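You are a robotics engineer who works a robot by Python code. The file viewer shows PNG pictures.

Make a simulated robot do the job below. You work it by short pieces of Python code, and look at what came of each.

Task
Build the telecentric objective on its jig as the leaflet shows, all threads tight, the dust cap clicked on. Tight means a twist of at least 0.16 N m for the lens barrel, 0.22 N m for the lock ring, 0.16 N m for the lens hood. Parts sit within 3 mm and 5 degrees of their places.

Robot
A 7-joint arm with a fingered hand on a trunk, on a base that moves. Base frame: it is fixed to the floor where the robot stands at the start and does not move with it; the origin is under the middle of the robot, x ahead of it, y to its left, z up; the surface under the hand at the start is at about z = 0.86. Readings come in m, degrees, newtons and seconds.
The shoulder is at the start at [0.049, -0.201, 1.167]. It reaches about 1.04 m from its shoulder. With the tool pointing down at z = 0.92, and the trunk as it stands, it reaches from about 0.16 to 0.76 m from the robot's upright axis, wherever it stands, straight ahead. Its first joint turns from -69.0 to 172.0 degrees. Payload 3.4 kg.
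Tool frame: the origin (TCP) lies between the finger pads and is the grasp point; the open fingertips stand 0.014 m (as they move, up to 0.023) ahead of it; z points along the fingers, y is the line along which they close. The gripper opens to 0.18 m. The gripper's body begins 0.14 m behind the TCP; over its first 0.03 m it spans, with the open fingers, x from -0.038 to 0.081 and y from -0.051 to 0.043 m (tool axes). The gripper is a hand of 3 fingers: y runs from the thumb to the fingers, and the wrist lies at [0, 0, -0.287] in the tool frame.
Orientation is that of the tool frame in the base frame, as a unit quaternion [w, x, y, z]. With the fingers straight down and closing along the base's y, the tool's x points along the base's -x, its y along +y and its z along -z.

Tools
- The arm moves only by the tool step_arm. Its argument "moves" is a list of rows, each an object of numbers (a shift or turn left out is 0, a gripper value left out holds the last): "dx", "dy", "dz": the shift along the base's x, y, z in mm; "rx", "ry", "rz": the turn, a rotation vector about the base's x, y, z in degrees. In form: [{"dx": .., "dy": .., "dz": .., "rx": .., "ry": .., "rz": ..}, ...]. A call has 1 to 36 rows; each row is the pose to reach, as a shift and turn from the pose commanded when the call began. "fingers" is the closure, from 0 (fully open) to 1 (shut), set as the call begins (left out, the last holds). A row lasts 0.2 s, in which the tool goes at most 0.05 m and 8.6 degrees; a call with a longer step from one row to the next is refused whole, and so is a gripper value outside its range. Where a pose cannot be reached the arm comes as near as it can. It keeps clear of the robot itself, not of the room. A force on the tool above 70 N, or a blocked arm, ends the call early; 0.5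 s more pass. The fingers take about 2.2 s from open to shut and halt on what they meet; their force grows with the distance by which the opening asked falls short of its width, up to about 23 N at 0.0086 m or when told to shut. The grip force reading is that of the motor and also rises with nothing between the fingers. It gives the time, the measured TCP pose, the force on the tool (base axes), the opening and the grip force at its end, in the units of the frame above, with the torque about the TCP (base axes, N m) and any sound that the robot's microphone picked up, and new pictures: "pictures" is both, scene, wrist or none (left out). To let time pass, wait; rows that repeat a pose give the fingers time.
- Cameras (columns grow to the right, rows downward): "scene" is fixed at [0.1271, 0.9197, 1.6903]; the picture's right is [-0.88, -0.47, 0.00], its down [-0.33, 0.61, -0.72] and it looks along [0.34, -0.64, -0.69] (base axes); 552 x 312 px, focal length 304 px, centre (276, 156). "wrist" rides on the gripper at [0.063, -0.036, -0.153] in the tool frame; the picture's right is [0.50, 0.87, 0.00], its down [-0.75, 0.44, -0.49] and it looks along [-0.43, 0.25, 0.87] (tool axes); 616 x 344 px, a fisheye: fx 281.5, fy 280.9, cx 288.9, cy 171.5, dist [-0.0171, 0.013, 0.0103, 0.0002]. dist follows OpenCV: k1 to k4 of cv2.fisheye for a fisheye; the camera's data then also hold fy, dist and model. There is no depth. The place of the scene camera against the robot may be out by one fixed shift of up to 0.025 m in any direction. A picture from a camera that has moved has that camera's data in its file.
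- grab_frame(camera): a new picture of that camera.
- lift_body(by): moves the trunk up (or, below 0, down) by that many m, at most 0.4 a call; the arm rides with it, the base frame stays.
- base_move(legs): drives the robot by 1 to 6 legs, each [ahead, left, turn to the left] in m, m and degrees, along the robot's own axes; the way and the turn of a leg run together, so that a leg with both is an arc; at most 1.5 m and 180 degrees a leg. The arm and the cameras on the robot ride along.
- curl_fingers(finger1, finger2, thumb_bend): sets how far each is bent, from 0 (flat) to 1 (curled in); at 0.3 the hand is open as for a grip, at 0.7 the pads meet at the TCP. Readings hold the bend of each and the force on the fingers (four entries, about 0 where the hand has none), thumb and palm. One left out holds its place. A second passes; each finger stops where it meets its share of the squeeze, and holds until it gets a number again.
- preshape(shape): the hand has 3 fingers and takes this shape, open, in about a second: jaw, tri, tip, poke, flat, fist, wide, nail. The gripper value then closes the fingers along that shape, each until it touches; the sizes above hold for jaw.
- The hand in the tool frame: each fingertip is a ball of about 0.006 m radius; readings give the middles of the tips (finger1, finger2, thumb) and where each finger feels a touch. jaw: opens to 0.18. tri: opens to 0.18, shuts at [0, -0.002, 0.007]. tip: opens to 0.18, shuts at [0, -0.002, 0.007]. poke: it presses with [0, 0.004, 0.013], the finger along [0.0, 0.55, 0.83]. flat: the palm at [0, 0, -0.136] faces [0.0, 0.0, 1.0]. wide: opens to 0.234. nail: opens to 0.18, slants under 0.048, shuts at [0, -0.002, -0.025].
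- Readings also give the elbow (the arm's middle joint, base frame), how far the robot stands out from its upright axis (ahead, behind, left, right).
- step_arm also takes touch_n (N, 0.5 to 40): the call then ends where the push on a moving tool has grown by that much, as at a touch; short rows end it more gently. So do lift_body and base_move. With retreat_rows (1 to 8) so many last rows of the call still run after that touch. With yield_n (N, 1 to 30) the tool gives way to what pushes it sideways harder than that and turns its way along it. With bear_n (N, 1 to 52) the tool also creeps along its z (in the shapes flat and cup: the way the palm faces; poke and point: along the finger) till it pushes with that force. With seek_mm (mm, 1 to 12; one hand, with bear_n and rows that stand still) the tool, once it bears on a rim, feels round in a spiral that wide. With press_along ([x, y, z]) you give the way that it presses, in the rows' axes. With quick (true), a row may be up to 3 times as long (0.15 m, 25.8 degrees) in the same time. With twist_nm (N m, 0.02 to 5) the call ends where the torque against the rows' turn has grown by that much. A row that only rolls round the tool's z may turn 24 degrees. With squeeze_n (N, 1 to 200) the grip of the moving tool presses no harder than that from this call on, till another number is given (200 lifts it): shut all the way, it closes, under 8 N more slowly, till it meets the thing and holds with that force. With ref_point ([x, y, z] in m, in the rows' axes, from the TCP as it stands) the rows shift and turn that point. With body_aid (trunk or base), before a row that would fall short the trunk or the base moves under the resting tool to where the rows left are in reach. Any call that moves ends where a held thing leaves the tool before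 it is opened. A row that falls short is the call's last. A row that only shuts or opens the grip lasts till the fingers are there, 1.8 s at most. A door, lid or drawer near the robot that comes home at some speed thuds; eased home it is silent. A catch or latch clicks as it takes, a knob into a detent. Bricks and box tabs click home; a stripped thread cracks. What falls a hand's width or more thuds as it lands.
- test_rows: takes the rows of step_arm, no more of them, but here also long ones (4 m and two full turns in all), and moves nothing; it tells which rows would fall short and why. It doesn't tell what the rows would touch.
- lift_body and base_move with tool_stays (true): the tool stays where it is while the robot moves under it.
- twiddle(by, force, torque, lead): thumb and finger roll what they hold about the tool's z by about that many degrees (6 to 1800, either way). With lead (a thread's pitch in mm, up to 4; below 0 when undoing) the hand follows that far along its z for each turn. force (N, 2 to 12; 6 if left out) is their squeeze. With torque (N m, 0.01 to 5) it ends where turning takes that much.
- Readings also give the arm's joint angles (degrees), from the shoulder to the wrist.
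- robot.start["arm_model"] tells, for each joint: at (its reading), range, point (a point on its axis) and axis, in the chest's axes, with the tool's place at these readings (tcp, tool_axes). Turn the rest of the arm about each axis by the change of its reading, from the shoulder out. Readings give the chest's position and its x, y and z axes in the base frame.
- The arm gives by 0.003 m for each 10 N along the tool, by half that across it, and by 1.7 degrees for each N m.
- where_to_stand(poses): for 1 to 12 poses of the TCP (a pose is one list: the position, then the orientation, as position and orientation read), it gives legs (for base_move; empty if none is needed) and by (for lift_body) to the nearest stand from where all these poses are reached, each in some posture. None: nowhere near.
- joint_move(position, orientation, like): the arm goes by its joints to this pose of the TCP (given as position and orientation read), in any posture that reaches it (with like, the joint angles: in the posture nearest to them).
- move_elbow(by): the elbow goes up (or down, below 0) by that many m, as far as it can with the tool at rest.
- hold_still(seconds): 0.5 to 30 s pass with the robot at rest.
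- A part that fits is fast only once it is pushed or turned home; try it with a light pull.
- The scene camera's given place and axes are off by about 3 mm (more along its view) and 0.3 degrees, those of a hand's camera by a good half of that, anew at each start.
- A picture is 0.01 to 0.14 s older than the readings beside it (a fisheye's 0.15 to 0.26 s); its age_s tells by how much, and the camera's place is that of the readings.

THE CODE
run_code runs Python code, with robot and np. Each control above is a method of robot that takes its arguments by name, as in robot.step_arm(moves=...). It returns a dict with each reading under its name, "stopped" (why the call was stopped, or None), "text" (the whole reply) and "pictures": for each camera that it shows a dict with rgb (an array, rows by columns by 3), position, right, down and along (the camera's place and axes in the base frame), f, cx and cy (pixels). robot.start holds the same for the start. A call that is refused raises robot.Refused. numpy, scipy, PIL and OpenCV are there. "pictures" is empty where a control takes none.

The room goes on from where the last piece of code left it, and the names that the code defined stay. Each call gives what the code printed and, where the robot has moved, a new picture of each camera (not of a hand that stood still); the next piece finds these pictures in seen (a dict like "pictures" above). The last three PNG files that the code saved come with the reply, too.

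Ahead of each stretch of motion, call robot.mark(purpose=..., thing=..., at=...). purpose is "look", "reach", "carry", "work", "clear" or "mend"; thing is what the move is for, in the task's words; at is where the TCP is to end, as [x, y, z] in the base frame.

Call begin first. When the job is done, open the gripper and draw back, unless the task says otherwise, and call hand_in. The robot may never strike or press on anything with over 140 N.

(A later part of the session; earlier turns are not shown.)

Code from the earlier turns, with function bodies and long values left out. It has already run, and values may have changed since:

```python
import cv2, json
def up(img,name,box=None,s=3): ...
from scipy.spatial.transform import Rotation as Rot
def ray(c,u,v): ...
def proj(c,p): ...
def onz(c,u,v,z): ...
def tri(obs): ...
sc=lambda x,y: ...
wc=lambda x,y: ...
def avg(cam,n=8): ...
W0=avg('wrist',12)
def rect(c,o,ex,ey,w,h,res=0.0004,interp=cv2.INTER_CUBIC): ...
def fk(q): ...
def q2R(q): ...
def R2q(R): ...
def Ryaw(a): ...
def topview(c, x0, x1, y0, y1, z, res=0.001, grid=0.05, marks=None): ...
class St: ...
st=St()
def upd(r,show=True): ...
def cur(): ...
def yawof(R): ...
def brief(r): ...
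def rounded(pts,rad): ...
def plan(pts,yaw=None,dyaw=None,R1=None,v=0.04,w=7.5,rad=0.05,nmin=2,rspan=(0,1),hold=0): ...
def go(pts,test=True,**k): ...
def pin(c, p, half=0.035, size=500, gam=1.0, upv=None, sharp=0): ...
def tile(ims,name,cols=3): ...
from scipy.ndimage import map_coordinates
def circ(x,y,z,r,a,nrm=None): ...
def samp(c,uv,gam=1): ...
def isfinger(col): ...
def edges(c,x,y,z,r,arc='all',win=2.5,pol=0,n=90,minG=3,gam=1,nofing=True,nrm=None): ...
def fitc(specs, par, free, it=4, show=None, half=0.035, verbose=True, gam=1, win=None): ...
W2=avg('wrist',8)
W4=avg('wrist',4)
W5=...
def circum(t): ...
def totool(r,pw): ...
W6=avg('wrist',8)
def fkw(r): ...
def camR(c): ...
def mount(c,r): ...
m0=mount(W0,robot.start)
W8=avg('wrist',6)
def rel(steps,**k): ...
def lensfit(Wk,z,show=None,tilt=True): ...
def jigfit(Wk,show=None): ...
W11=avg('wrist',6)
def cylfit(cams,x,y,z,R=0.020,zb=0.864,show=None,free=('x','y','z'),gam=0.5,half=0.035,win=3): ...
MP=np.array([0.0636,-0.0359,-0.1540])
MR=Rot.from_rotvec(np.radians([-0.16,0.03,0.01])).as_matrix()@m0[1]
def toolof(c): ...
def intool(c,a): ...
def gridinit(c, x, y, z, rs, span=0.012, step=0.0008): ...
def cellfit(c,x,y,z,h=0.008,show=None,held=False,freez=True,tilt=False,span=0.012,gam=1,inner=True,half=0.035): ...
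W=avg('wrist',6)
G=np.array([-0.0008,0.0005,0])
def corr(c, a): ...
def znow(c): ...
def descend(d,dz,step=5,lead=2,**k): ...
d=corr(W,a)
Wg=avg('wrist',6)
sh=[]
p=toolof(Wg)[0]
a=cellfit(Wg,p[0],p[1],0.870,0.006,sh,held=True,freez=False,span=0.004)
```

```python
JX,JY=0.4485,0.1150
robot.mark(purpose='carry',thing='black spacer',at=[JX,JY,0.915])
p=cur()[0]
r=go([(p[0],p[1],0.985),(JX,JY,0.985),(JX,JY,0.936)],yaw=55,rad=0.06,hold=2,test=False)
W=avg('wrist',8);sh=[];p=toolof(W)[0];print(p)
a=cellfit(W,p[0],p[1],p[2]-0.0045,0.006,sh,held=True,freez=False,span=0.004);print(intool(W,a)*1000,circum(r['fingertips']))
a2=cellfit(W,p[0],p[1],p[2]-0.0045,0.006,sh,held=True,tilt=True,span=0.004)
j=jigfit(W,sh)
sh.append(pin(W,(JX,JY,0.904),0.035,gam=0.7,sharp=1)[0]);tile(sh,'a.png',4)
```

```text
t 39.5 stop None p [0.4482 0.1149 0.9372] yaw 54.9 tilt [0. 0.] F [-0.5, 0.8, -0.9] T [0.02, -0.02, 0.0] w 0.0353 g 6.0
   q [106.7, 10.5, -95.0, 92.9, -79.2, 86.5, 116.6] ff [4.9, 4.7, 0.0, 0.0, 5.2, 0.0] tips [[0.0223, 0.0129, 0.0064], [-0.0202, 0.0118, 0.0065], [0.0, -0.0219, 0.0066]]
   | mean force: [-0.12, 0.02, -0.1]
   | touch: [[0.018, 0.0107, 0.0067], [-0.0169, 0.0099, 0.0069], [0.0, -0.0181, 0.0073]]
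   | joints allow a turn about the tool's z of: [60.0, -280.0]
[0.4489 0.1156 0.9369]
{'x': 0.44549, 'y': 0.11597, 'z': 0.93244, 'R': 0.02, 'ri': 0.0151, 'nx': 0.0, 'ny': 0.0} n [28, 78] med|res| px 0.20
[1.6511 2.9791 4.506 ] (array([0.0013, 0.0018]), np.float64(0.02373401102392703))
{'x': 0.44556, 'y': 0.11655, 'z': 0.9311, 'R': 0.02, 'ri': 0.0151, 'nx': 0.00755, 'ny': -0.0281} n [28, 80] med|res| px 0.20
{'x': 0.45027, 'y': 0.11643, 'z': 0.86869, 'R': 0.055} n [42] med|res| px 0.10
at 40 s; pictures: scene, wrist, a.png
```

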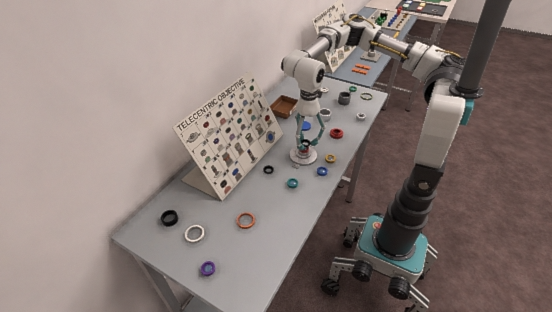

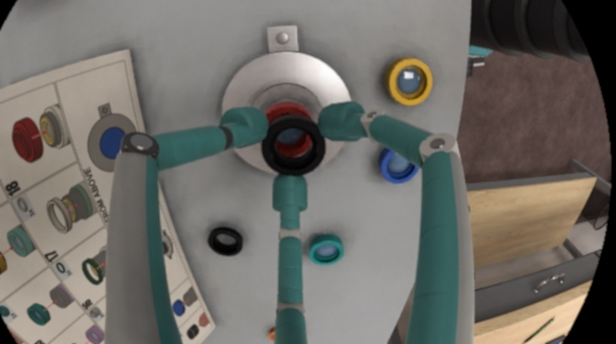

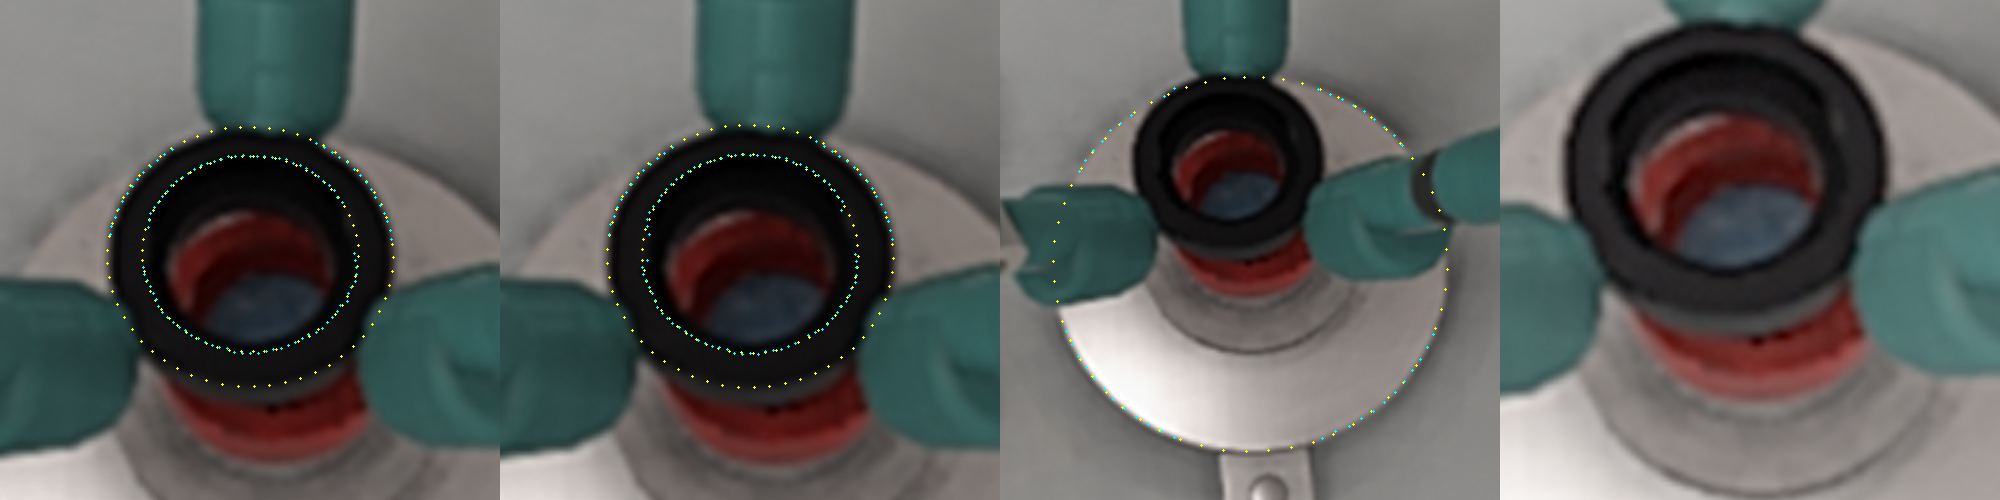

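```python
sh=[]
t=fitc([dict(c=W,r='R',arc=[(130,235)],win=3)],dict(x=0.4497,y=0.1167,z=j['z']+0.026,R=0.020),['x','y'],it=6,show=sh)
d=np.array([0.4497-0.4455,0.1167-0.1162])*1000
d2=np.array([t['x']-0.4455,t['y']-0.1162])*1000
print(d,d2)
if np.abs(d-d2).max()<1.0:
    d=(d+d2)/2
    # spacer top ends 6 mm over the red top
    dz=(j['z']+0.034+0.006-0.9318)*1000;print(dz)
    r=rel([(d[0]*.6,d[1]*.6,-4),(d[0],d[1],-9),(d[0],d[1],dz+8),(d[0],d[1],dz+5)]+[(d[0],d[1],dz+k) for k in (3.5,2,0.5,-1,-2)],touch_n=3)
    Wp=avg('wrist',8);p=toolof(Wp)[0];print(p)
    a2=cellfit(Wp,p[0],p[1],p[2]-0.0045,0.006,sh,held=True,tilt=True,span=0.005)
    j=jigfit(Wp,sh)
    sh.append(pin(Wp,(JX,JY,0.904),0.035,gam=0.7,sharp=1)[0])
tile(sh,'a.png',4)
```

```text
{'x': 0.44966, 'y': 0.11568, 'z': 0.89469, 'R': 0.02} n [24] med|res| px 0.10
[4.2 0.5] [ 4.162  -0.5204]
at 40 s; pictures: a.png
```

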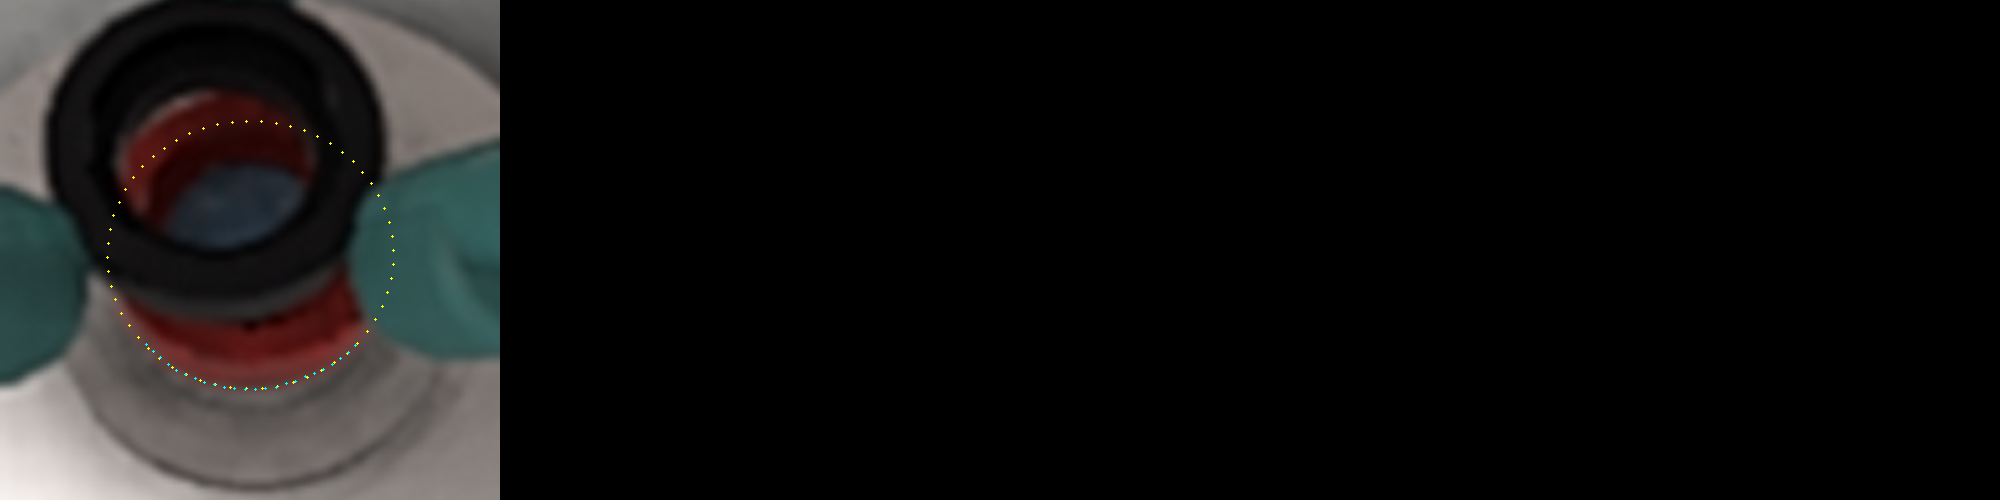

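```python
sh=[]
cylfit([W4],0.511,-0.2427,0.873,zb=0.863,free=('x','y','z','zb'))
d=np.array([4.2,0.3]);dz=(j['z']+0.034+0.006-0.9318)*1000;print(dz)
r=rel([(d[0]*.6,d[1]*.6,-4),(d[0],d[1],-9),(d[0],d[1],dz+9),(d[0],d[1],dz+5)]+[(d[0],d[1],dz+k) for k in (3.5,2,0.5,-1,-2)],touch_n=3)
Wp=avg('wrist',8);p=toolof(Wp)[0];print(p)
a2=cellfit(Wp,p[0],p[1],p[2]-0.0045,0.006,sh,held=True,tilt=True,span=0.005)
a2=cellfit(Wp,p[0],p[1],p[2]-0.0051,0.006,None,held=True,freez=False,span=0.005)
j=jigfit(Wp,sh)
sh.append(pin(Wp,(JX,JY,0.904),0.035,gam=0.7,sharp=1)[0])
tile(sh,'a.png',3)
```

```text
{'x': 0.51109, 'y': -0.24237, 'z': 0.87162, 'R': 0.02, 'zb': 0.85913} n [43, 27] med|res| px 0.11
-23.11447396861721
t 41.9 stop stopped in row 9: the force on the tool changed by as much as was asked; the commanded pose now lies on the row's line, as far along as the tool got p [0.4538 0.1145 0.9159] yaw 54.9 tilt [-0.15  0.05] F [-1.4, 0.9, 1.0] T [0.02, 0.01, -0.02] w 0.0363 g 5.7
   q [104.9, 10.4, -96.2, 92.2, -80.9, 85.1, 116.1] ff [5.4, 5.6, 0.1, 0.0, 4.7, 0.0] tips [[0.0223, 0.0129, 0.0064], [-0.0203, 0.0116, 0.0058], [0.0, -0.0219, 0.0066]]
   | touch: [[0.0185, 0.0104, 0.0065], [-0.0169, 0.0089, 0.0056], [-0.0002, -0.0169, 0.0065]]
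   | joints allow a turn about the tool's z of: [60.0, -280.0]
   | stopped in row 9: the force on the tool changed by as much as was asked; the commanded pose now lies on the row's line, as far along as the tool got
[0.4519 0.115  0.9149]
{'x': 0.44865, 'y': 0.11625, 'z': 0.90974, 'R': 0.02, 'ri': 0.0151, 'nx': -0.00609, 'ny': -0.03581} n [27, 86] med|res| px 0.19
{'x': 0.44865, 'y': 0.11625, 'z': 0.9098, 'R': 0.02, 'ri': 0.0151, 'nx': 0.0, 'ny': 0.0} n [28, 87] med|res| px 0.30
{'x': 0.4485, 'y': 0.11544, 'z': 0.86969, 'R': 0.055} n [50] med|res| px 0.10
at 42 s; pictures: scene, wrist, a.png
```

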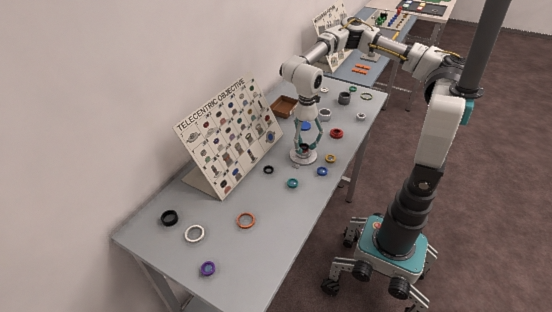

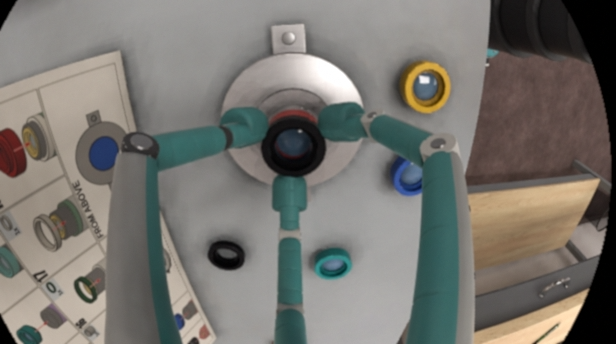

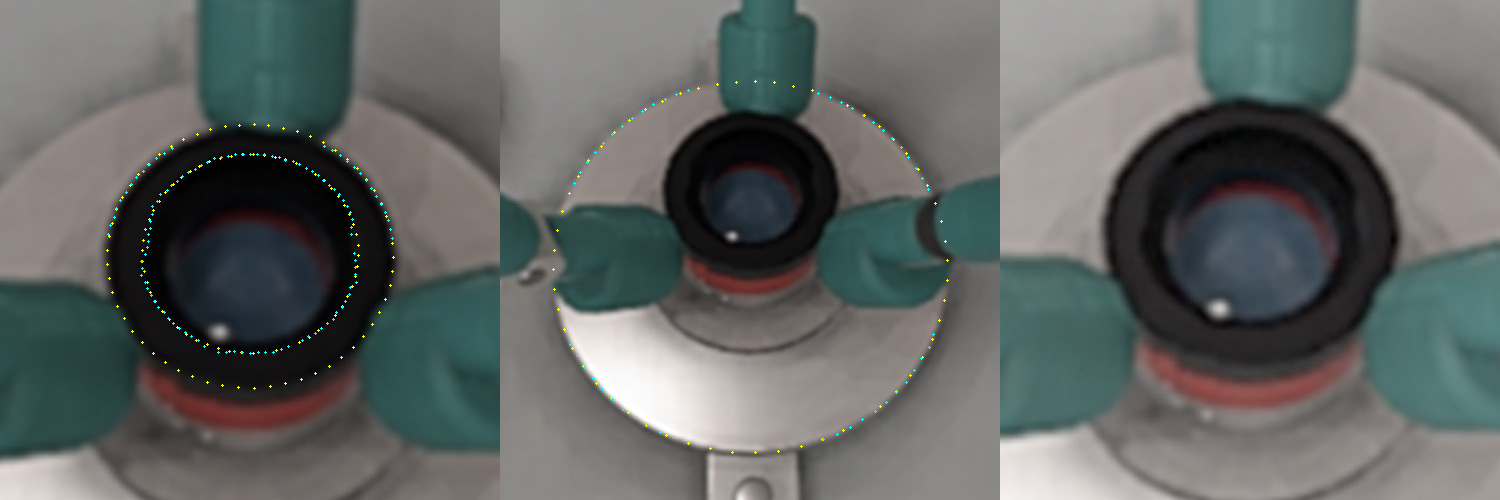

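```python
b=cellfit(W11,0.346,0.166,0.879,0.012,None,freez=False)
robot.mark(purpose='clear',thing='black spacer',at=[JX,JY,0.95])
r=upd(robot.step_arm(moves=[{}],fingers=0.69))
robot.mark(purpose='reach',thing='blue lens',at=[0.346,0.166,0.877])
p=cur()[0]
r=go([(p[0],p[1],0.965),(0.346,0.166,0.965),(0.346,0.166,0.902)],yaw=60,rad=0.035,v=0.03,hold=2,test=False)
W=avg('wrist',8);sh=[]
a=cellfit(W,0.346,0.166,0.875,0.012,sh);print(intool(W,a)*1000,toolof(W)[0])
sh.append(pin(W,(JX,JY,0.9),0.04,gam=0.7,sharp=1)[0])
tile(sh,'a.png')
```

```text
{'x': 0.35002, 'y': 0.16683, 'z': 0.879, 'R': 0.02, 'ri': 0.0151, 'nx': 0.0, 'ny': 0.0} n [41, 82] med|res| px 0.10
t 43.2 stop None p [0.4522 0.1154 0.9147] yaw 54.9 tilt [0. 0.] F [-0.1, 0.9, 1.1] T [-0.03, -0.02, 0.01] w 0.0561 g 0.0
   q [105.0, 10.4, -96.2, 92.4, -80.9, 85.1, 116.2] ff [0.0, 0.0, 0.0, 0.0, 0.1, 0.0] tips [[0.0285, 0.0171, 0.0063], [-0.0288, 0.0168, 0.0071], [0.0003, -0.0343, 0.0064]]
   | mean force: [-0.16, 0.5, 0.35]
   | joints allow a turn about the tool's z of: [60.0, -280.0]
t 45.7 stop None p [0.3466 0.1643 0.9039] yaw 60.4 tilt [-0.04 -0.16] F [-0.4, -0.4, -0.8] T [0.0, 0.02, -0.01] w 0.0561 g 0.0
   q [105.4, 1.1, -95.9, 100.6, -81.2, 83.0, 128.1] ff [0.1, 0.0, 0.0, 0.0, 0.0, 0.0] tips [[0.0285, 0.0171, 0.0063], [-0.0301, 0.0172, 0.007], [0.0003, -0.0343, 0.0064]]
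   | mean force: [0.14, 0.25, -0.09]
   | joints allow a turn about the tool's z of: [100.0, -300.0]
{'x': 0.3487, 'y': 0.16775, 'z': 0.87111, 'R': 0.02, 'ri': 0.0151, 'nx': 0.0, 'ny': 0.0} n [43, 90] med|res| px 0.10
[-3.5992 -0.4566 32.5558] [0.3465 0.165  0.9037]
at 46 s; pictures: scene, wrist, a.png
```

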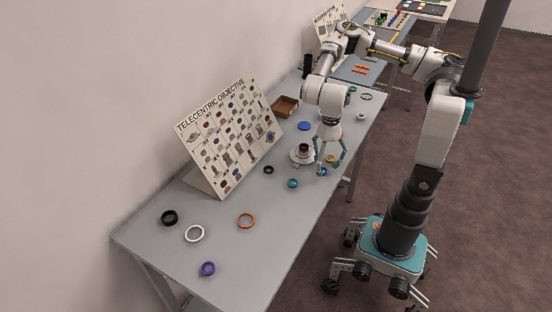

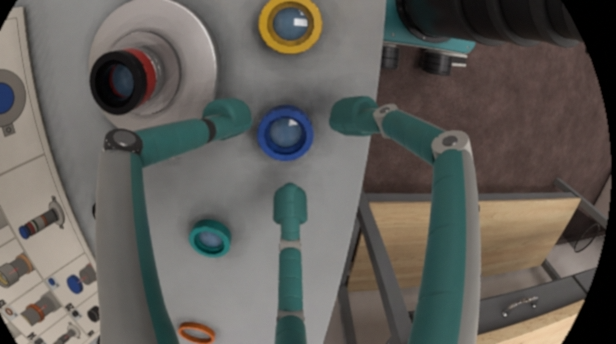

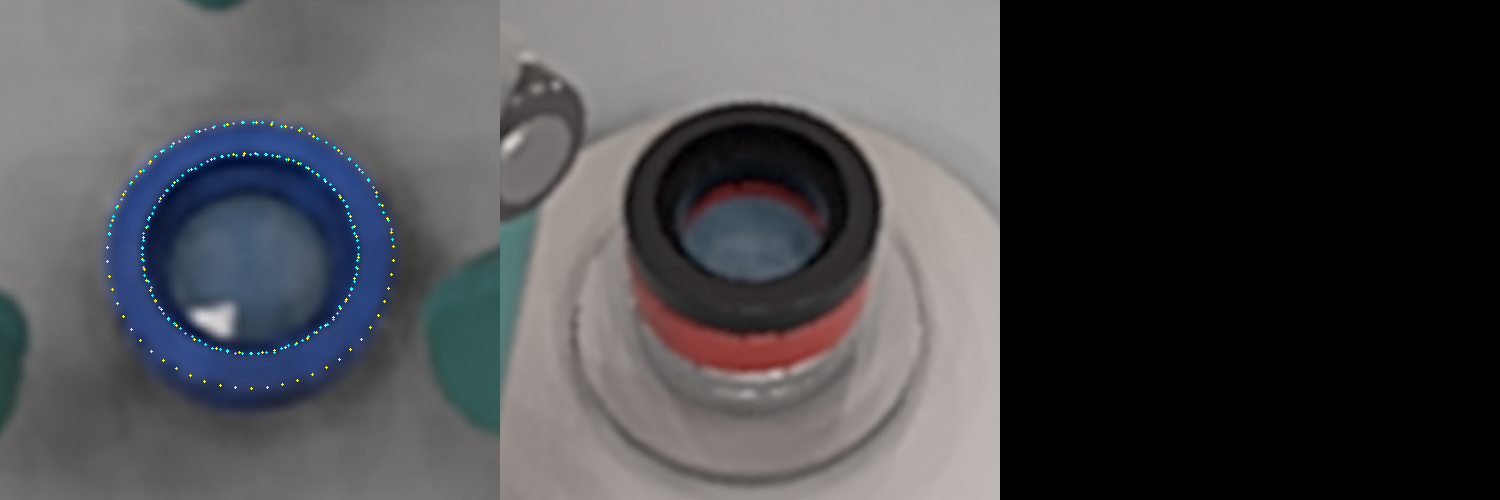

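```python
sh=[]
sp=[dict(c=W,r='R',z='z',arc='far',gam=1.6,minG=1),dict(c=W,r='ri',z='z',pol=1,gam=1.6,minG=0.2),dict(c=W,r='R',z='z1',arc=[(125,235)],gam=1.6,minG=1),dict(c=W,r='R',z='z2',arc=[(125,235)],gam=1.6,minG=1),dict(c=W,r='Rb',z='zb',arc=[(-85,-15),(15,85)],gam=1.6,minG=1)]
s=fitc(sp,dict(x=0.4485,y=0.1155,z=0.910,z1=0.904,z2=0.894,zb=0.870,R=0.02,ri=0.0151,Rb=0.055),['x','y','z','z1','z2','zb'],it=7,show=sh,half=0.07)
def hfit(c,a,h,show=None,gam=1.6):
    sp=[dict(c=c,r='R',arc='far',gam=gam,minG=1),dict(c=c,r='ri',pol=1,gam=gam,minG=0.3),dict(c=c,r='R',z=lambda p:p['z']-p['h'],arc=[(125,235)],gam=gam,minG=1)]
    return fitc(sp,dict(x=a['x'],y=a['y'],z=a['z'],h=h,R=0.02,ri=0.0151),['x','y','z','h'],it=6,show=show)
hfit(W,a,0.010,sh)
y_=cellfit(W,0.344,0.090,0.874,0.011,None);hfit(W,y_,0.01,sh)
t_=cellfit(W,0.421,0.272,0.874,0.011,None);hfit(W,t_,0.01,sh)
tile(sh,'a.png',4)
```

```text
{'x': 0.4509, 'y': 0.11529, 'z': 0.91052, 'z1': 0.90295, 'z2': 0.8914, 'zb': 0.86687, 'R': 0.02, 'ri': 0.0151, 'Rb': 0.055} n [43, 80, 28, 28, 26] med|res| px 0.20
{'x': 0.34864, 'y': 0.16737, 'z': 0.87215, 'h': 0.01209, 'R': 0.02, 'ri': 0.0151} n [43, 90, 25] med|res| px 0.10
{'x': 0.34542, 'y': 0.08899, 'z': 0.87141, 'R': 0.02, 'ri': 0.0151, 'nx': 0.0, 'ny': 0.0} n [20, 78] med|res| px 0.11
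{'x': 0.34541, 'y': 0.089, 'z': 0.87202, 'h': 0.00191, 'R': 0.02, 'ri': 0.0151} n [20, 78, 28] med|res| px 0.12
{'x': 0.4175, 'y': 0.26807, 'z': 0.87751, 'R': 0.02, 'ri': 0.0151, 'nx': 0.0, 'ny': 0.0} n [0, 2] med|res| px 0.00
{'x': 0.41747, 'y': 0.26806, 'z': 0.87749, 'h': 0.01, 'R': 0.02, 'ri': 0.0151} n [0, 2, 0] med|res| px 0.00
at 46 s; pictures: a.png
```

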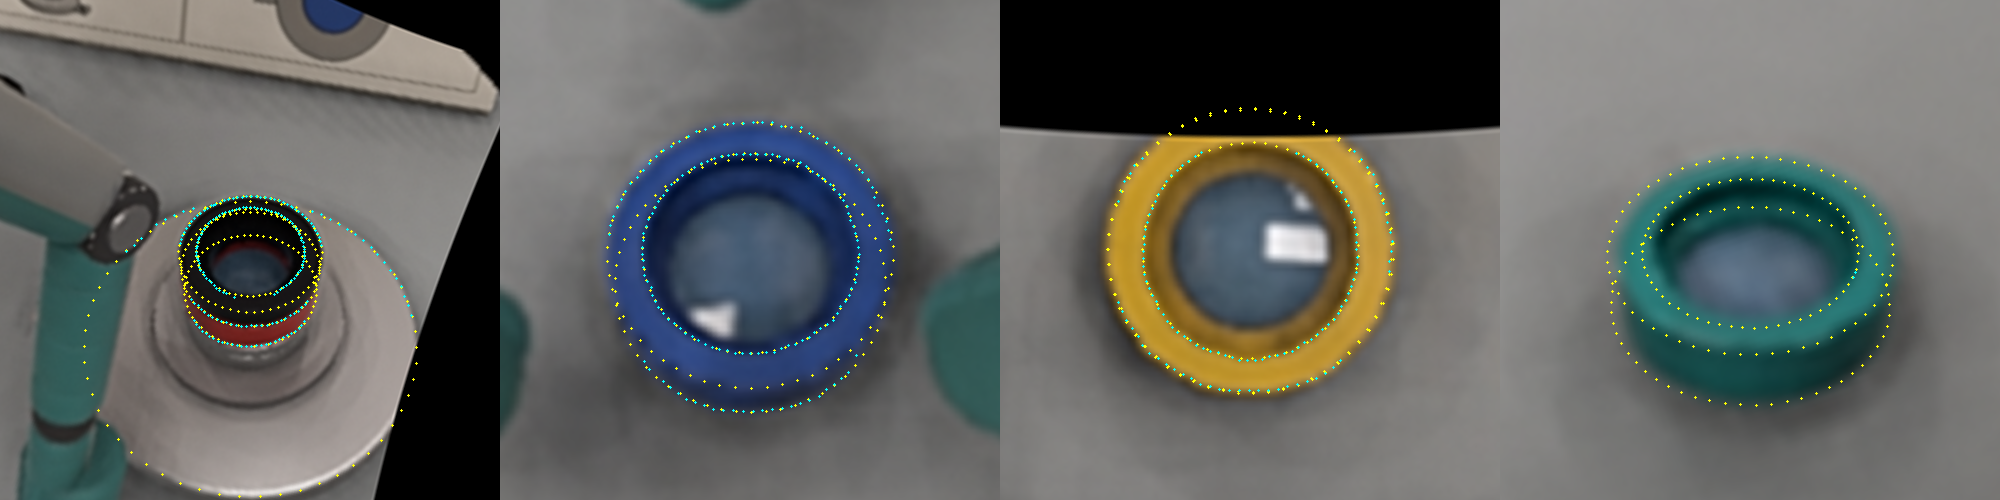

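```python
def isfinger(col):
    r,g,b=col[...,0],col[...,1],col[...,2]
    return (g>r*1.35+3)&(abs(g-b)<0.16*g+3)&(r>0.35*g)
def heldfit(c,zt,h,show=None,tilt=False,nofing=True,gam=1.6):
    p=toolof(c)[0];x,y=gridinit(c,p[0],p[1],p[2]-zt,[(0.020,0,-85,85),(0.020,-h,120,240),(0.0151,0,0,360)],0.005,0.0004)
    sp=[dict(c=c,r='R',arc=[(-85,-28),(32,85)],gam=gam,minG=1,nofing=nofing),dict(c=c,r='ri',pol=1,gam=gam,minG=0.2,nofing=nofing)]
    a=fitc(sp,dict(x=x,y=y,z=p[2]-zt,R=0.020,ri=0.0151,nx=0,ny=0),['x','y','z'],it=5,verbose=False)
    b=fitc(sp,a,['x','y','z','nx','ny'],it=4,verbose=False,show=show,gam=0.7)
    f=fitc(sp,dict(a,z=p[2]-zt),['x','y'],it=5,verbose=False)
    print('held: scale z',np.array([a['x'],a['y'],a['z']]),intool(c,a)*1000,'| fixed z',np.array([f['x'],f['y'],f['z']]),intool(c,f)*1000,'| tilt deg',np.degrees([b['nx'],b['ny']]).round(1))
    return a,f,b
def grip(c,a,zg,sq=6,chk=True):
    d=corr(c,a);print('corr',d)
    r=descend(d,(zg-znow(c))*1000,touch_n=3.5)
    if r['stopped'] and cur()[0][2]>zg+0.004: print('EARLY TOUCH');return False
    # make sure that the part is still there
    im=avg('wrist',2);p=toolof(im)[0]
    u0=proj(c,[a['x'],a['y'],a['z']]);u1=proj(im,[a['x'],a['y'],a['z']])
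    A=rect(c,np.array([a['x']+.022,a['y']+.022,a['z']]),np.array([0,-1.,0]),np.array([-1.,0,0]),.044,.044,.001).astype(float)
    B=rect(im,np.array([a['x']+.022,a['y']+.022,a['z']]),np.array([0,-1.,0]),np.array([-1.,0,0]),.044,.044,.001).astype(float)
    cc=np.corrcoef(A.ravel(),B.ravel())[0,1];print('still there? %.2f'%cc)
    if chk and cc<0.55: return False
    upd(robot.step_arm(moves=[{}],fingers=1.0,squeeze_n=sq)); return True
a=dict(x=0.34864,y=0.16737,z=0.87215)
ok=grip(W,a,0.8767)
if ok:
    robot.mark(purpose='carry',thing='blue lens',at=[JX,JY,0.926])
    p=cur()[0];zg=p[2]
    r=go([(p[0],p[1],0.965),(JX,JY,0.965),(JX,JY,0.944)],yaw=55,rad=0.035,v=0.03,hold=3,test=False)
    W=avg('wrist',8);sh=[]
    h=heldfit(W,0.002,0.012,sh);print(circum(r['fingertips']))
    j=jigfit(W,sh)
    sh.append(pin(W,(JX,JY,0.912),0.035,gam=0.7,sharp=1)[0]);tile(sh,'a.png',3)
```

```text
corr [2.1606 1.5758]
t 47.8 stop None p [0.3479 0.1667 0.8752] yaw 60.4 tilt [-0.04 -0.16] F [-0.3, 0.1, 0.4] T [0.0, 0.05, -0.03] w 0.0561 g 0.1
   q [103.3, 0.6, -98.1, 100.1, -83.7, 81.1, 128.2] ff [0.1, 0.0, 0.0, 0.0, 0.1, 0.0] tips [[0.0285, 0.0171, 0.0063], [-0.0301, 0.0172, 0.007], [0.0003, -0.0343, 0.0064]]
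   | joints allow a turn about the tool's z of: [40.0, -300.0]
still there? 0.91
t 48.9 stop None p [0.348  0.1665 0.8751] yaw 60.4 tilt [-0.04 -0.16] F [0.0, 0.9, 0.1] T [-0.01, -0.01, 0.0] w 0.0346 g 5.8
   q [103.3, 0.6, -98.1, 100.2, -83.7, 81.1, 128.2] ff [4.5, 4.4, 0.0, 0.0, 4.8, 0.0] tips [[0.021, 0.0125, 0.0072], [-0.0216, 0.013, 0.0073], [0.0, -0.0229, 0.0077]]
   | mean force: [-0.21, -0.03, -0.04]
   | touch: [[0.0176, 0.0108, 0.0062], [-0.0173, 0.0101, 0.0069], [0.0003, -0.0187, 0.007]]
   | joints allow a turn about the tool's z of: [40.0, -300.0]
t 51.9 stop None p [0.4493 0.1157 0.9434] yaw 55.1 tilt [0.25 0.26] F [0.2, 0.1, 0.3] T [0.02, -0.01, 0.02] w 0.0346 g 6.0
   q [106.7, 10.4, -94.0, 92.7, -79.4, 87.5, 116.6] ff [5.5, 5.6, 0.0, 0.0, 5.7, 0.1] tips [[0.021, 0.0125, 0.0072], [-0.0208, 0.0115, 0.0068], [0.0, -0.0229, 0.0077]]
   | mean force: [0.12, 0.1, -0.39]
   | touch: [[0.0182, 0.0115, 0.0079], [-0.0172, 0.0095, 0.0066], [-0.0002, -0.0193, 0.0069]]
   | joints allow a turn about the tool's z of: [90.0, -280.0]
held: scale z [0.4459 0.1166 0.9432] [0.7132 2.1451 0.6579] | fixed z [0.446  0.1173 0.9418] [0.1129 2.4911 1.9918] | tilt deg [-1.1  0.7]
(array([0.0004, 0.0008]), np.float64(0.023713545033885328))
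{'x': 0.44856, 'y': 0.11516, 'z': 0.86949, 'R': 0.055} n [39] med|res| px 0.09
at 52 s; pictures: scene, wrist, a.png
```

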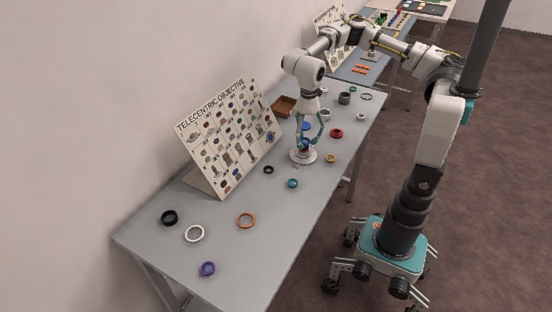

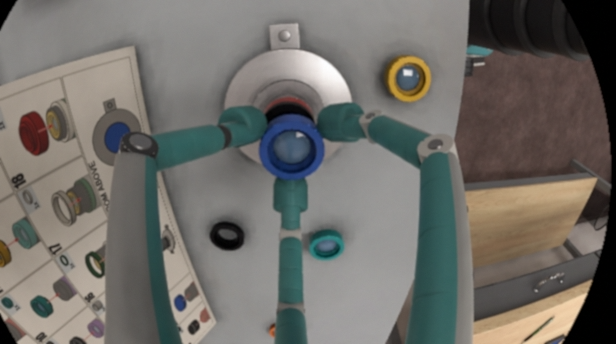

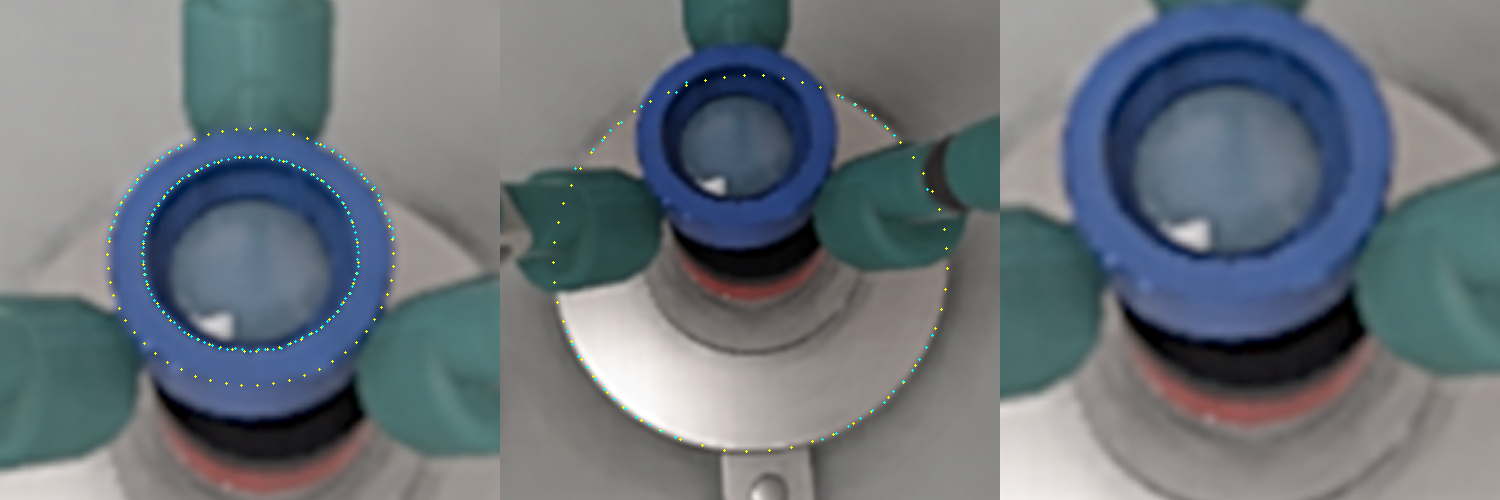

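```python
def setin(d,dz,over=2.5,tn=3,near=6):
    steps=[];z=0;n=max(2,int(np.ceil((-dz-near)/5)))
    for i in range(n): f=min(1,(i+1)/2);steps.append((d[0]*f,d[1]*f,(dz+near)*(i+1)/n))
    k=near
    while k>-over+1e-6: k=max(k-1.7,-over);steps.append((d[0],d[1],dz+k))
    return rel(steps,touch_n=tn)
def after(zt,h,nofing=True):
    global Wp
    Wp=avg('wrist',8);sh=[]
    hh=heldfit(Wp,zt,h,sh,nofing=nofing);j=jigfit(Wp,sh)
    for a in hh[:2]: print('rel jig mm',(np.array([a['x'],a['y'],a['z']])-np.array([j['x'],j['y'],j['z']]))*1000)
    sh.append(pin(Wp,(hh[0]['x'],hh[0]['y'],hh[0]['z']-0.012),0.035,gam=0.7,sharp=1)[0]);tile(sh,'a.png',3)
    return hh,j
r=setin((2.4,-1.3),-19.5)
hh,j=after(0.0007,0.012)
```

```text
t 54.4 stop stopped in row 8: the force on the tool changed by as much as was asked; the commanded pose now lies on the row's line, as far along as the tool got p [0.4518 0.115  0.9238] yaw 55.1 tilt [0.25 0.26] F [0.0, -0.2, 1.0] T [0.01, -0.02, -0.01] w 0.0352 g 6.0
   q [105.2, 10.5, -95.1, 92.6, -80.9, 86.2, 116.3] ff [6.2, 6.0, 0.0, 0.0, 6.0, 0.0] tips [[0.021, 0.0117, 0.007], [-0.0208, 0.0115, 0.0068], [0.0, -0.0229, 0.0077]]
   | touch: [[0.0181, 0.0101, 0.007], [-0.0167, 0.0107, 0.008], [-0.0003, -0.0186, 0.0068]]
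   | joints allow a turn about the tool's z of: [90.0, -280.0]
   | stopped in row 8: the force on the tool changed by as much as was asked; the commanded pose now lies on the row's line, as far along as the tool got
held: scale z [0.4495 0.1163 0.9241] [0.7187 1.8604 0.1386] | fixed z [0.4495 0.1165 0.9235] [0.4777 2.0158 0.6972] | tilt deg [-0.6  0. ]
{'x': 0.44933, 'y': 0.11662, 'z': 0.86936, 'R': 0.055} n [50] med|res| px 0.10
rel jig mm [ 0.1884 -0.3635 54.7443]
rel jig mm [ 0.2006 -0.0752 54.1867]
at 54 s; pictures: scene, wrist, a.png
```

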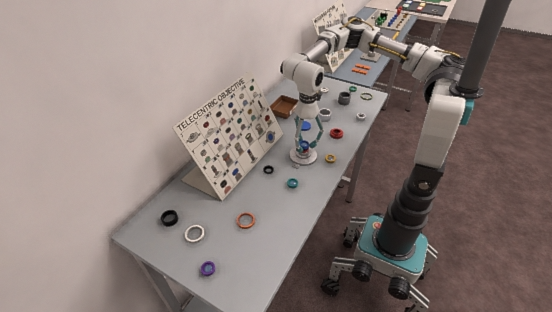

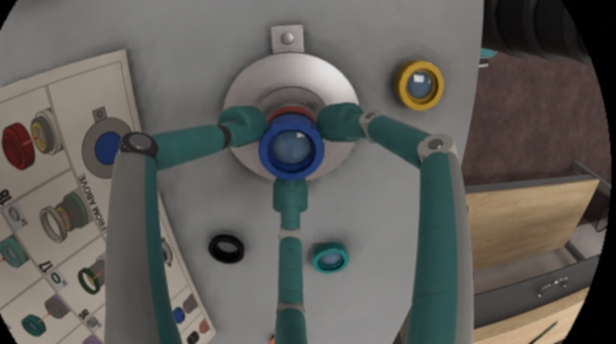

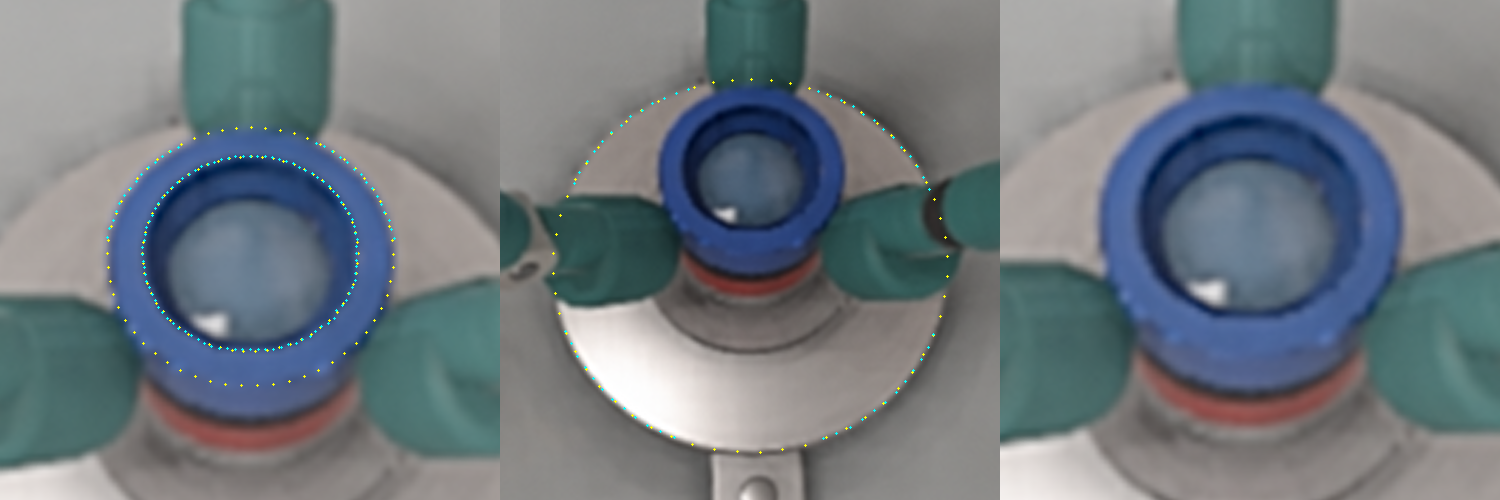

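```python
def release(name,f=0.69):
    p=cur()[0];robot.mark(purpose='clear',thing=name,at=[float(p[0]),float(p[1]),float(p[2]+0.04)])
    return upd(robot.step_arm(moves=[{}],fingers=f),show=False)
def hover(name,x,y,zt,zg,ztr,yaw,via=None,dh=0.027,rad=0.05,**k):
    robot.mark(purpose='reach',thing=name,at=[x,y,zg]);p=cur()[0]
    return go([(p[0],p[1],ztr)]+(via or [])+[(x,y,ztr),(x,y,zt+dh)],yaw=yaw,rad=rad,hold=3,**k)
w=cellfit(W0,0.551,-0.371,0.871,0.007,None,freez=False)
release('blue lens')
r=hover('white aperture stop',0.553,-0.373,0.871,0.875,0.99,55,test=False)
W=avg('wrist',8);sh=[]
a=cellfit(W,0.553,-0.373,0.871,0.008,sh);a=hfit(W,a,0.008,sh);print(intool(W,a)*1000,toolof(W)[0])
sh.append(pin(W,(a['x'],a['y'],a['z']),0.035,sharp=1)[0])
tile(sh,'a.png')
```

```text
{'x': 0.55229, 'y': -0.37314, 'z': 0.871, 'R': 0.02, 'ri': 0.0151, 'nx': 0.0, 'ny': 0.0} n [43, 90] med|res| px 0.10
t 60.8 stop None p [ 0.5527 -0.3735  0.8977] yaw 55.0 tilt [-0.1  -0.05] F [-0.5, 0.1, -0.2] T [-0.02, 0.02, 0.0] w 0.0557 g 0.0
   q [102.6, 65.6, -96.1, 89.0, -87.6, 90.4, 58.2] ff [0.0, 0.0, 0.0, 0.1, 0.0, 0.0] tips [[0.0312, 0.0168, 0.007], [-0.0296, 0.0167, 0.0065], [-0.0004, -0.0344, 0.0072]]
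   | mean force: [-0.52, 0.1, -0.03]
   | joints allow a turn about the tool's z of: [110.0, -230.0]
{'x': 0.553, 'y': -0.36969, 'z': 0.8712, 'R': 0.02, 'ri': 0.0151, 'nx': 0.0, 'ny': 0.0} n [43, 90] med|res| px 0.10
{'x': 0.55294, 'y': -0.36978, 'z': 0.87139, 'h': -6e-05, 'R': 0.02, 'ri': 0.0151} n [43, 90, 28] med|res| px 0.10
[-3.5409  1.8851 25.6751] [ 0.5525 -0.3738  0.8971]
at 61 s; pictures: scene, wrist, a.png
```

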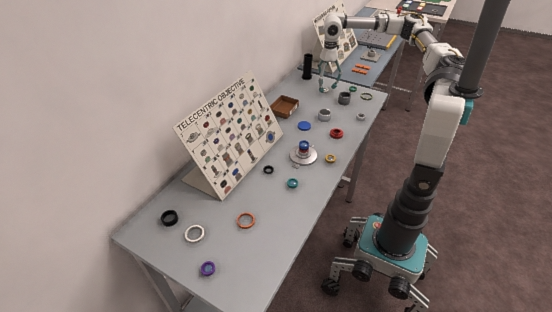

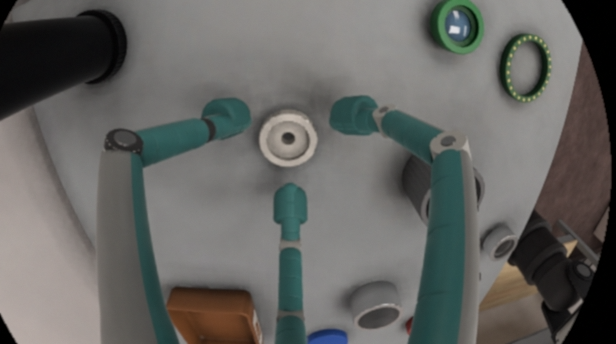

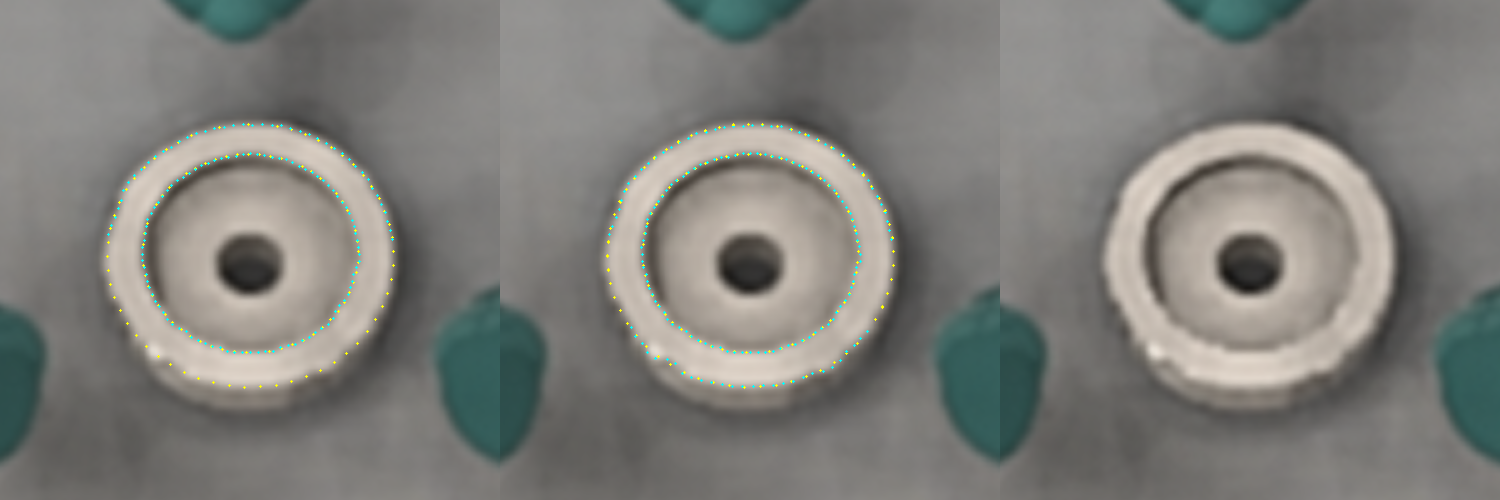

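```python
def carry(name,ztop_stack,h,ztr,zt,yaw=55,via=None,gap=0.016,rad=0.05,nofing=True,**k):
    # hover with the part's underside gap above the stack
    global W,hh,j,zhov
    zhov=ztop_stack+gap+h+zt
    robot.mark(purpose='carry',thing=name,at=[JX,JY,float(ztop_stack+h+zt)]);p=cur()[0]
    r=go([(p[0],p[1],ztr)]+(via or [])+[(JX,JY,max(ztr,zhov+0.02)),(JX,JY,zhov)],yaw=yaw,rad=rad,hold=3,test=False,**k)
    return look(zt,h,nofing)
def look(zt,h,nofing=True):
    global W,hh,j
    W=avg('wrist',8);sh=[]
    hh=heldfit(W,zt,h,sh,nofing=nofing);print('tips',circum(st.r['fingertips']))
    j=jigfit(W,sh)
    for a in hh[:2]: print('rel jig mm',(np.array([a['x'],a['y'],a['z']])-np.array([j['x'],j['y'],j['z']]))*1000)
    sh.append(pin(W,(j['x'],j['y'],hh[0]['z']-0.025),0.035,gam=0.7,sharp=1)[0]);tile(sh,'a.png',3)
if grip(W,a,0.8760):
    carry('white aperture stop',0.924,0.010,0.985,0.002)
```

```text
corr [0.4367 3.0398]
t 62.5 stop None p [ 0.5533 -0.3709  0.877 ] yaw 55.0 tilt [-0.1  -0.05] F [-0.2, 0.4, -0.1] T [-0.01, 0.0, 0.03] w 0.0557 g 0.1
   q [100.5, 65.4, -96.5, 89.2, -88.3, 88.1, 58.6] ff [0.0, 0.1, 0.1, 0.1, 0.0, 0.0] tips [[0.0312, 0.0168, 0.007], [-0.0296, 0.0167, 0.0065], [-0.0004, -0.0344, 0.0072]]
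   | joints allow a turn about the tool's z of: [110.0, -230.0]
still there? 0.95
t 63.9 stop None p [ 0.5537 -0.3703  0.8763] yaw 55.0 tilt [-0.1  -0.05] F [-0.1, 0.2, -0.2] T [0.01, 0.0, -0.01] w 0.0352 g 5.7
   q [100.5, 65.3, -96.5, 89.3, -88.4, 88.1, 58.7] ff [5.8, 5.6, 0.0, 0.0, 5.7, 0.0] tips [[0.0192, 0.0125, 0.0067], [-0.0214, 0.0119, 0.0077], [0.0003, -0.023, 0.0064]]
   | mean force: [-0.02, -0.06, 0.24]
   | touch: [[0.0166, 0.0092, 0.0072], [-0.0171, 0.0099, 0.0071], [-0.0002, -0.0196, 0.007]]
   | joints allow a turn about the tool's z of: [110.0, -230.0]
t 69.0 stop None p [0.4463 0.1154 0.9524] yaw 54.7 tilt [0.1  0.31] F [0.3, 0.9, -1.0] T [0.0, 0.01, 0.01] w 0.0363 g 5.8
   q [107.8, 10.6, -93.4, 92.8, -78.3, 88.1, 117.0] ff [5.1, 5.7, 0.0, 0.0, 5.7, 0.0] tips [[0.0192, 0.0125, 0.0067], [-0.0209, 0.0103, 0.007], [0.0003, -0.023, 0.0064]]
   | mean force: [0.08, -0.05, 0.08]
   | touch: [[0.0154, 0.0094, 0.0067], [-0.0165, 0.0101, 0.0068], [0.0005, -0.0199, 0.0069]]
   | joints allow a turn about the tool's z of: [90.0, -290.0]
held: scale z [0.4467 0.1168 0.9488] [0.0252 0.6715 3.1539] | fixed z [0.4467 0.1162 0.9499] [0.4939 0.3539 1.9987] | tilt deg [-0.  -1.3]
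tips (array([-0.0002,  0.0001]), np.float64(0.023068261644205258))
{'x': 0.44977, 'y': 0.11675, 'z': 0.8683, 'R': 0.055} n [38] med|res| px 0.10
rel jig mm [-3.0511  0.0297 80.4568]
rel jig mm [-3.0645 -0.5427 81.6088]
at 69 s; pictures: scene, wrist, a.png
```

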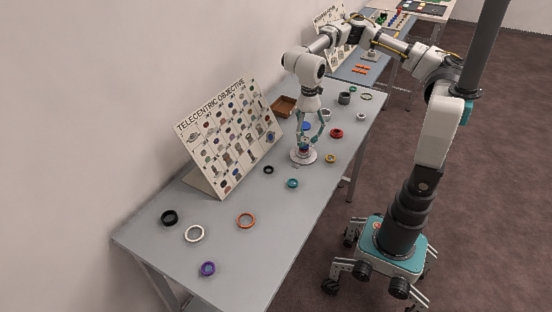

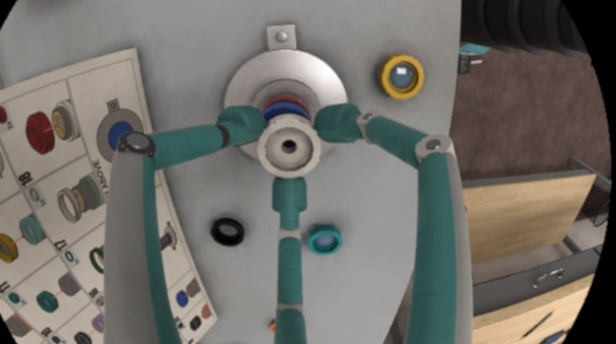

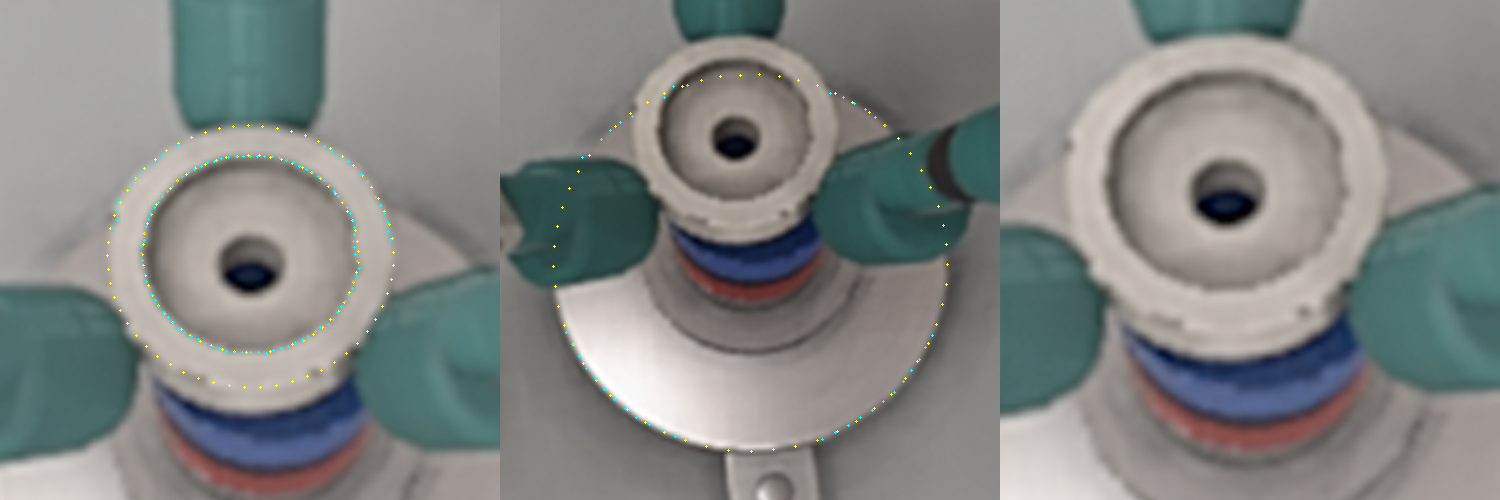

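```python
r=setin((3.1,0.15),-16.5,over=3)
hh,j=after(0.0025,0.010)
```

```text
t 71.4 stop stopped in row 9: the force on the tool changed by as much as was asked; the commanded pose now lies on the row's line, as far along as the tool got p [0.4514 0.1161 0.9366] yaw 54.7 tilt [-0.    0.26] F [-0.1, -1.1, 1.3] T [0.0, 0.0, 0.01] w 0.0364 g 6.2
   q [106.5, 10.5, -94.3, 92.3, -79.5, 87.1, 116.6] ff [5.8, 5.5, 0.0, 0.0, 5.1, 0.0] tips [[0.0192, 0.0125, 0.0067], [-0.0205, 0.012, 0.007], [-0.0001, -0.022, 0.0066]]
   | touch: [[0.0169, 0.0091, 0.0072], [-0.0173, 0.0109, 0.0066], [-0.0003, -0.0187, 0.0057]]
   | joints allow a turn about the tool's z of: [90.0, -280.0]
   | stopped in row 9: the force on the tool changed by as much as was asked; the commanded pose now lies on the row's line, as far along as the tool got
held: scale z [0.4502 0.1161 0.9342] [0.0341 1.0887 2.5761] | fixed z [0.4502 0.116  0.9343] [0.07   1.0668 2.5037] | tilt deg [ 0.4 -0.1]
{'x': 0.44933, 'y': 0.11577, 'z': 0.86946, 'R': 0.055} n [44] med|res| px 0.10
rel jig mm [ 0.8823  0.318  64.7605]
rel jig mm [ 0.8794  0.2757 64.8327]
at 71 s; pictures: scene, wrist, a.png
```

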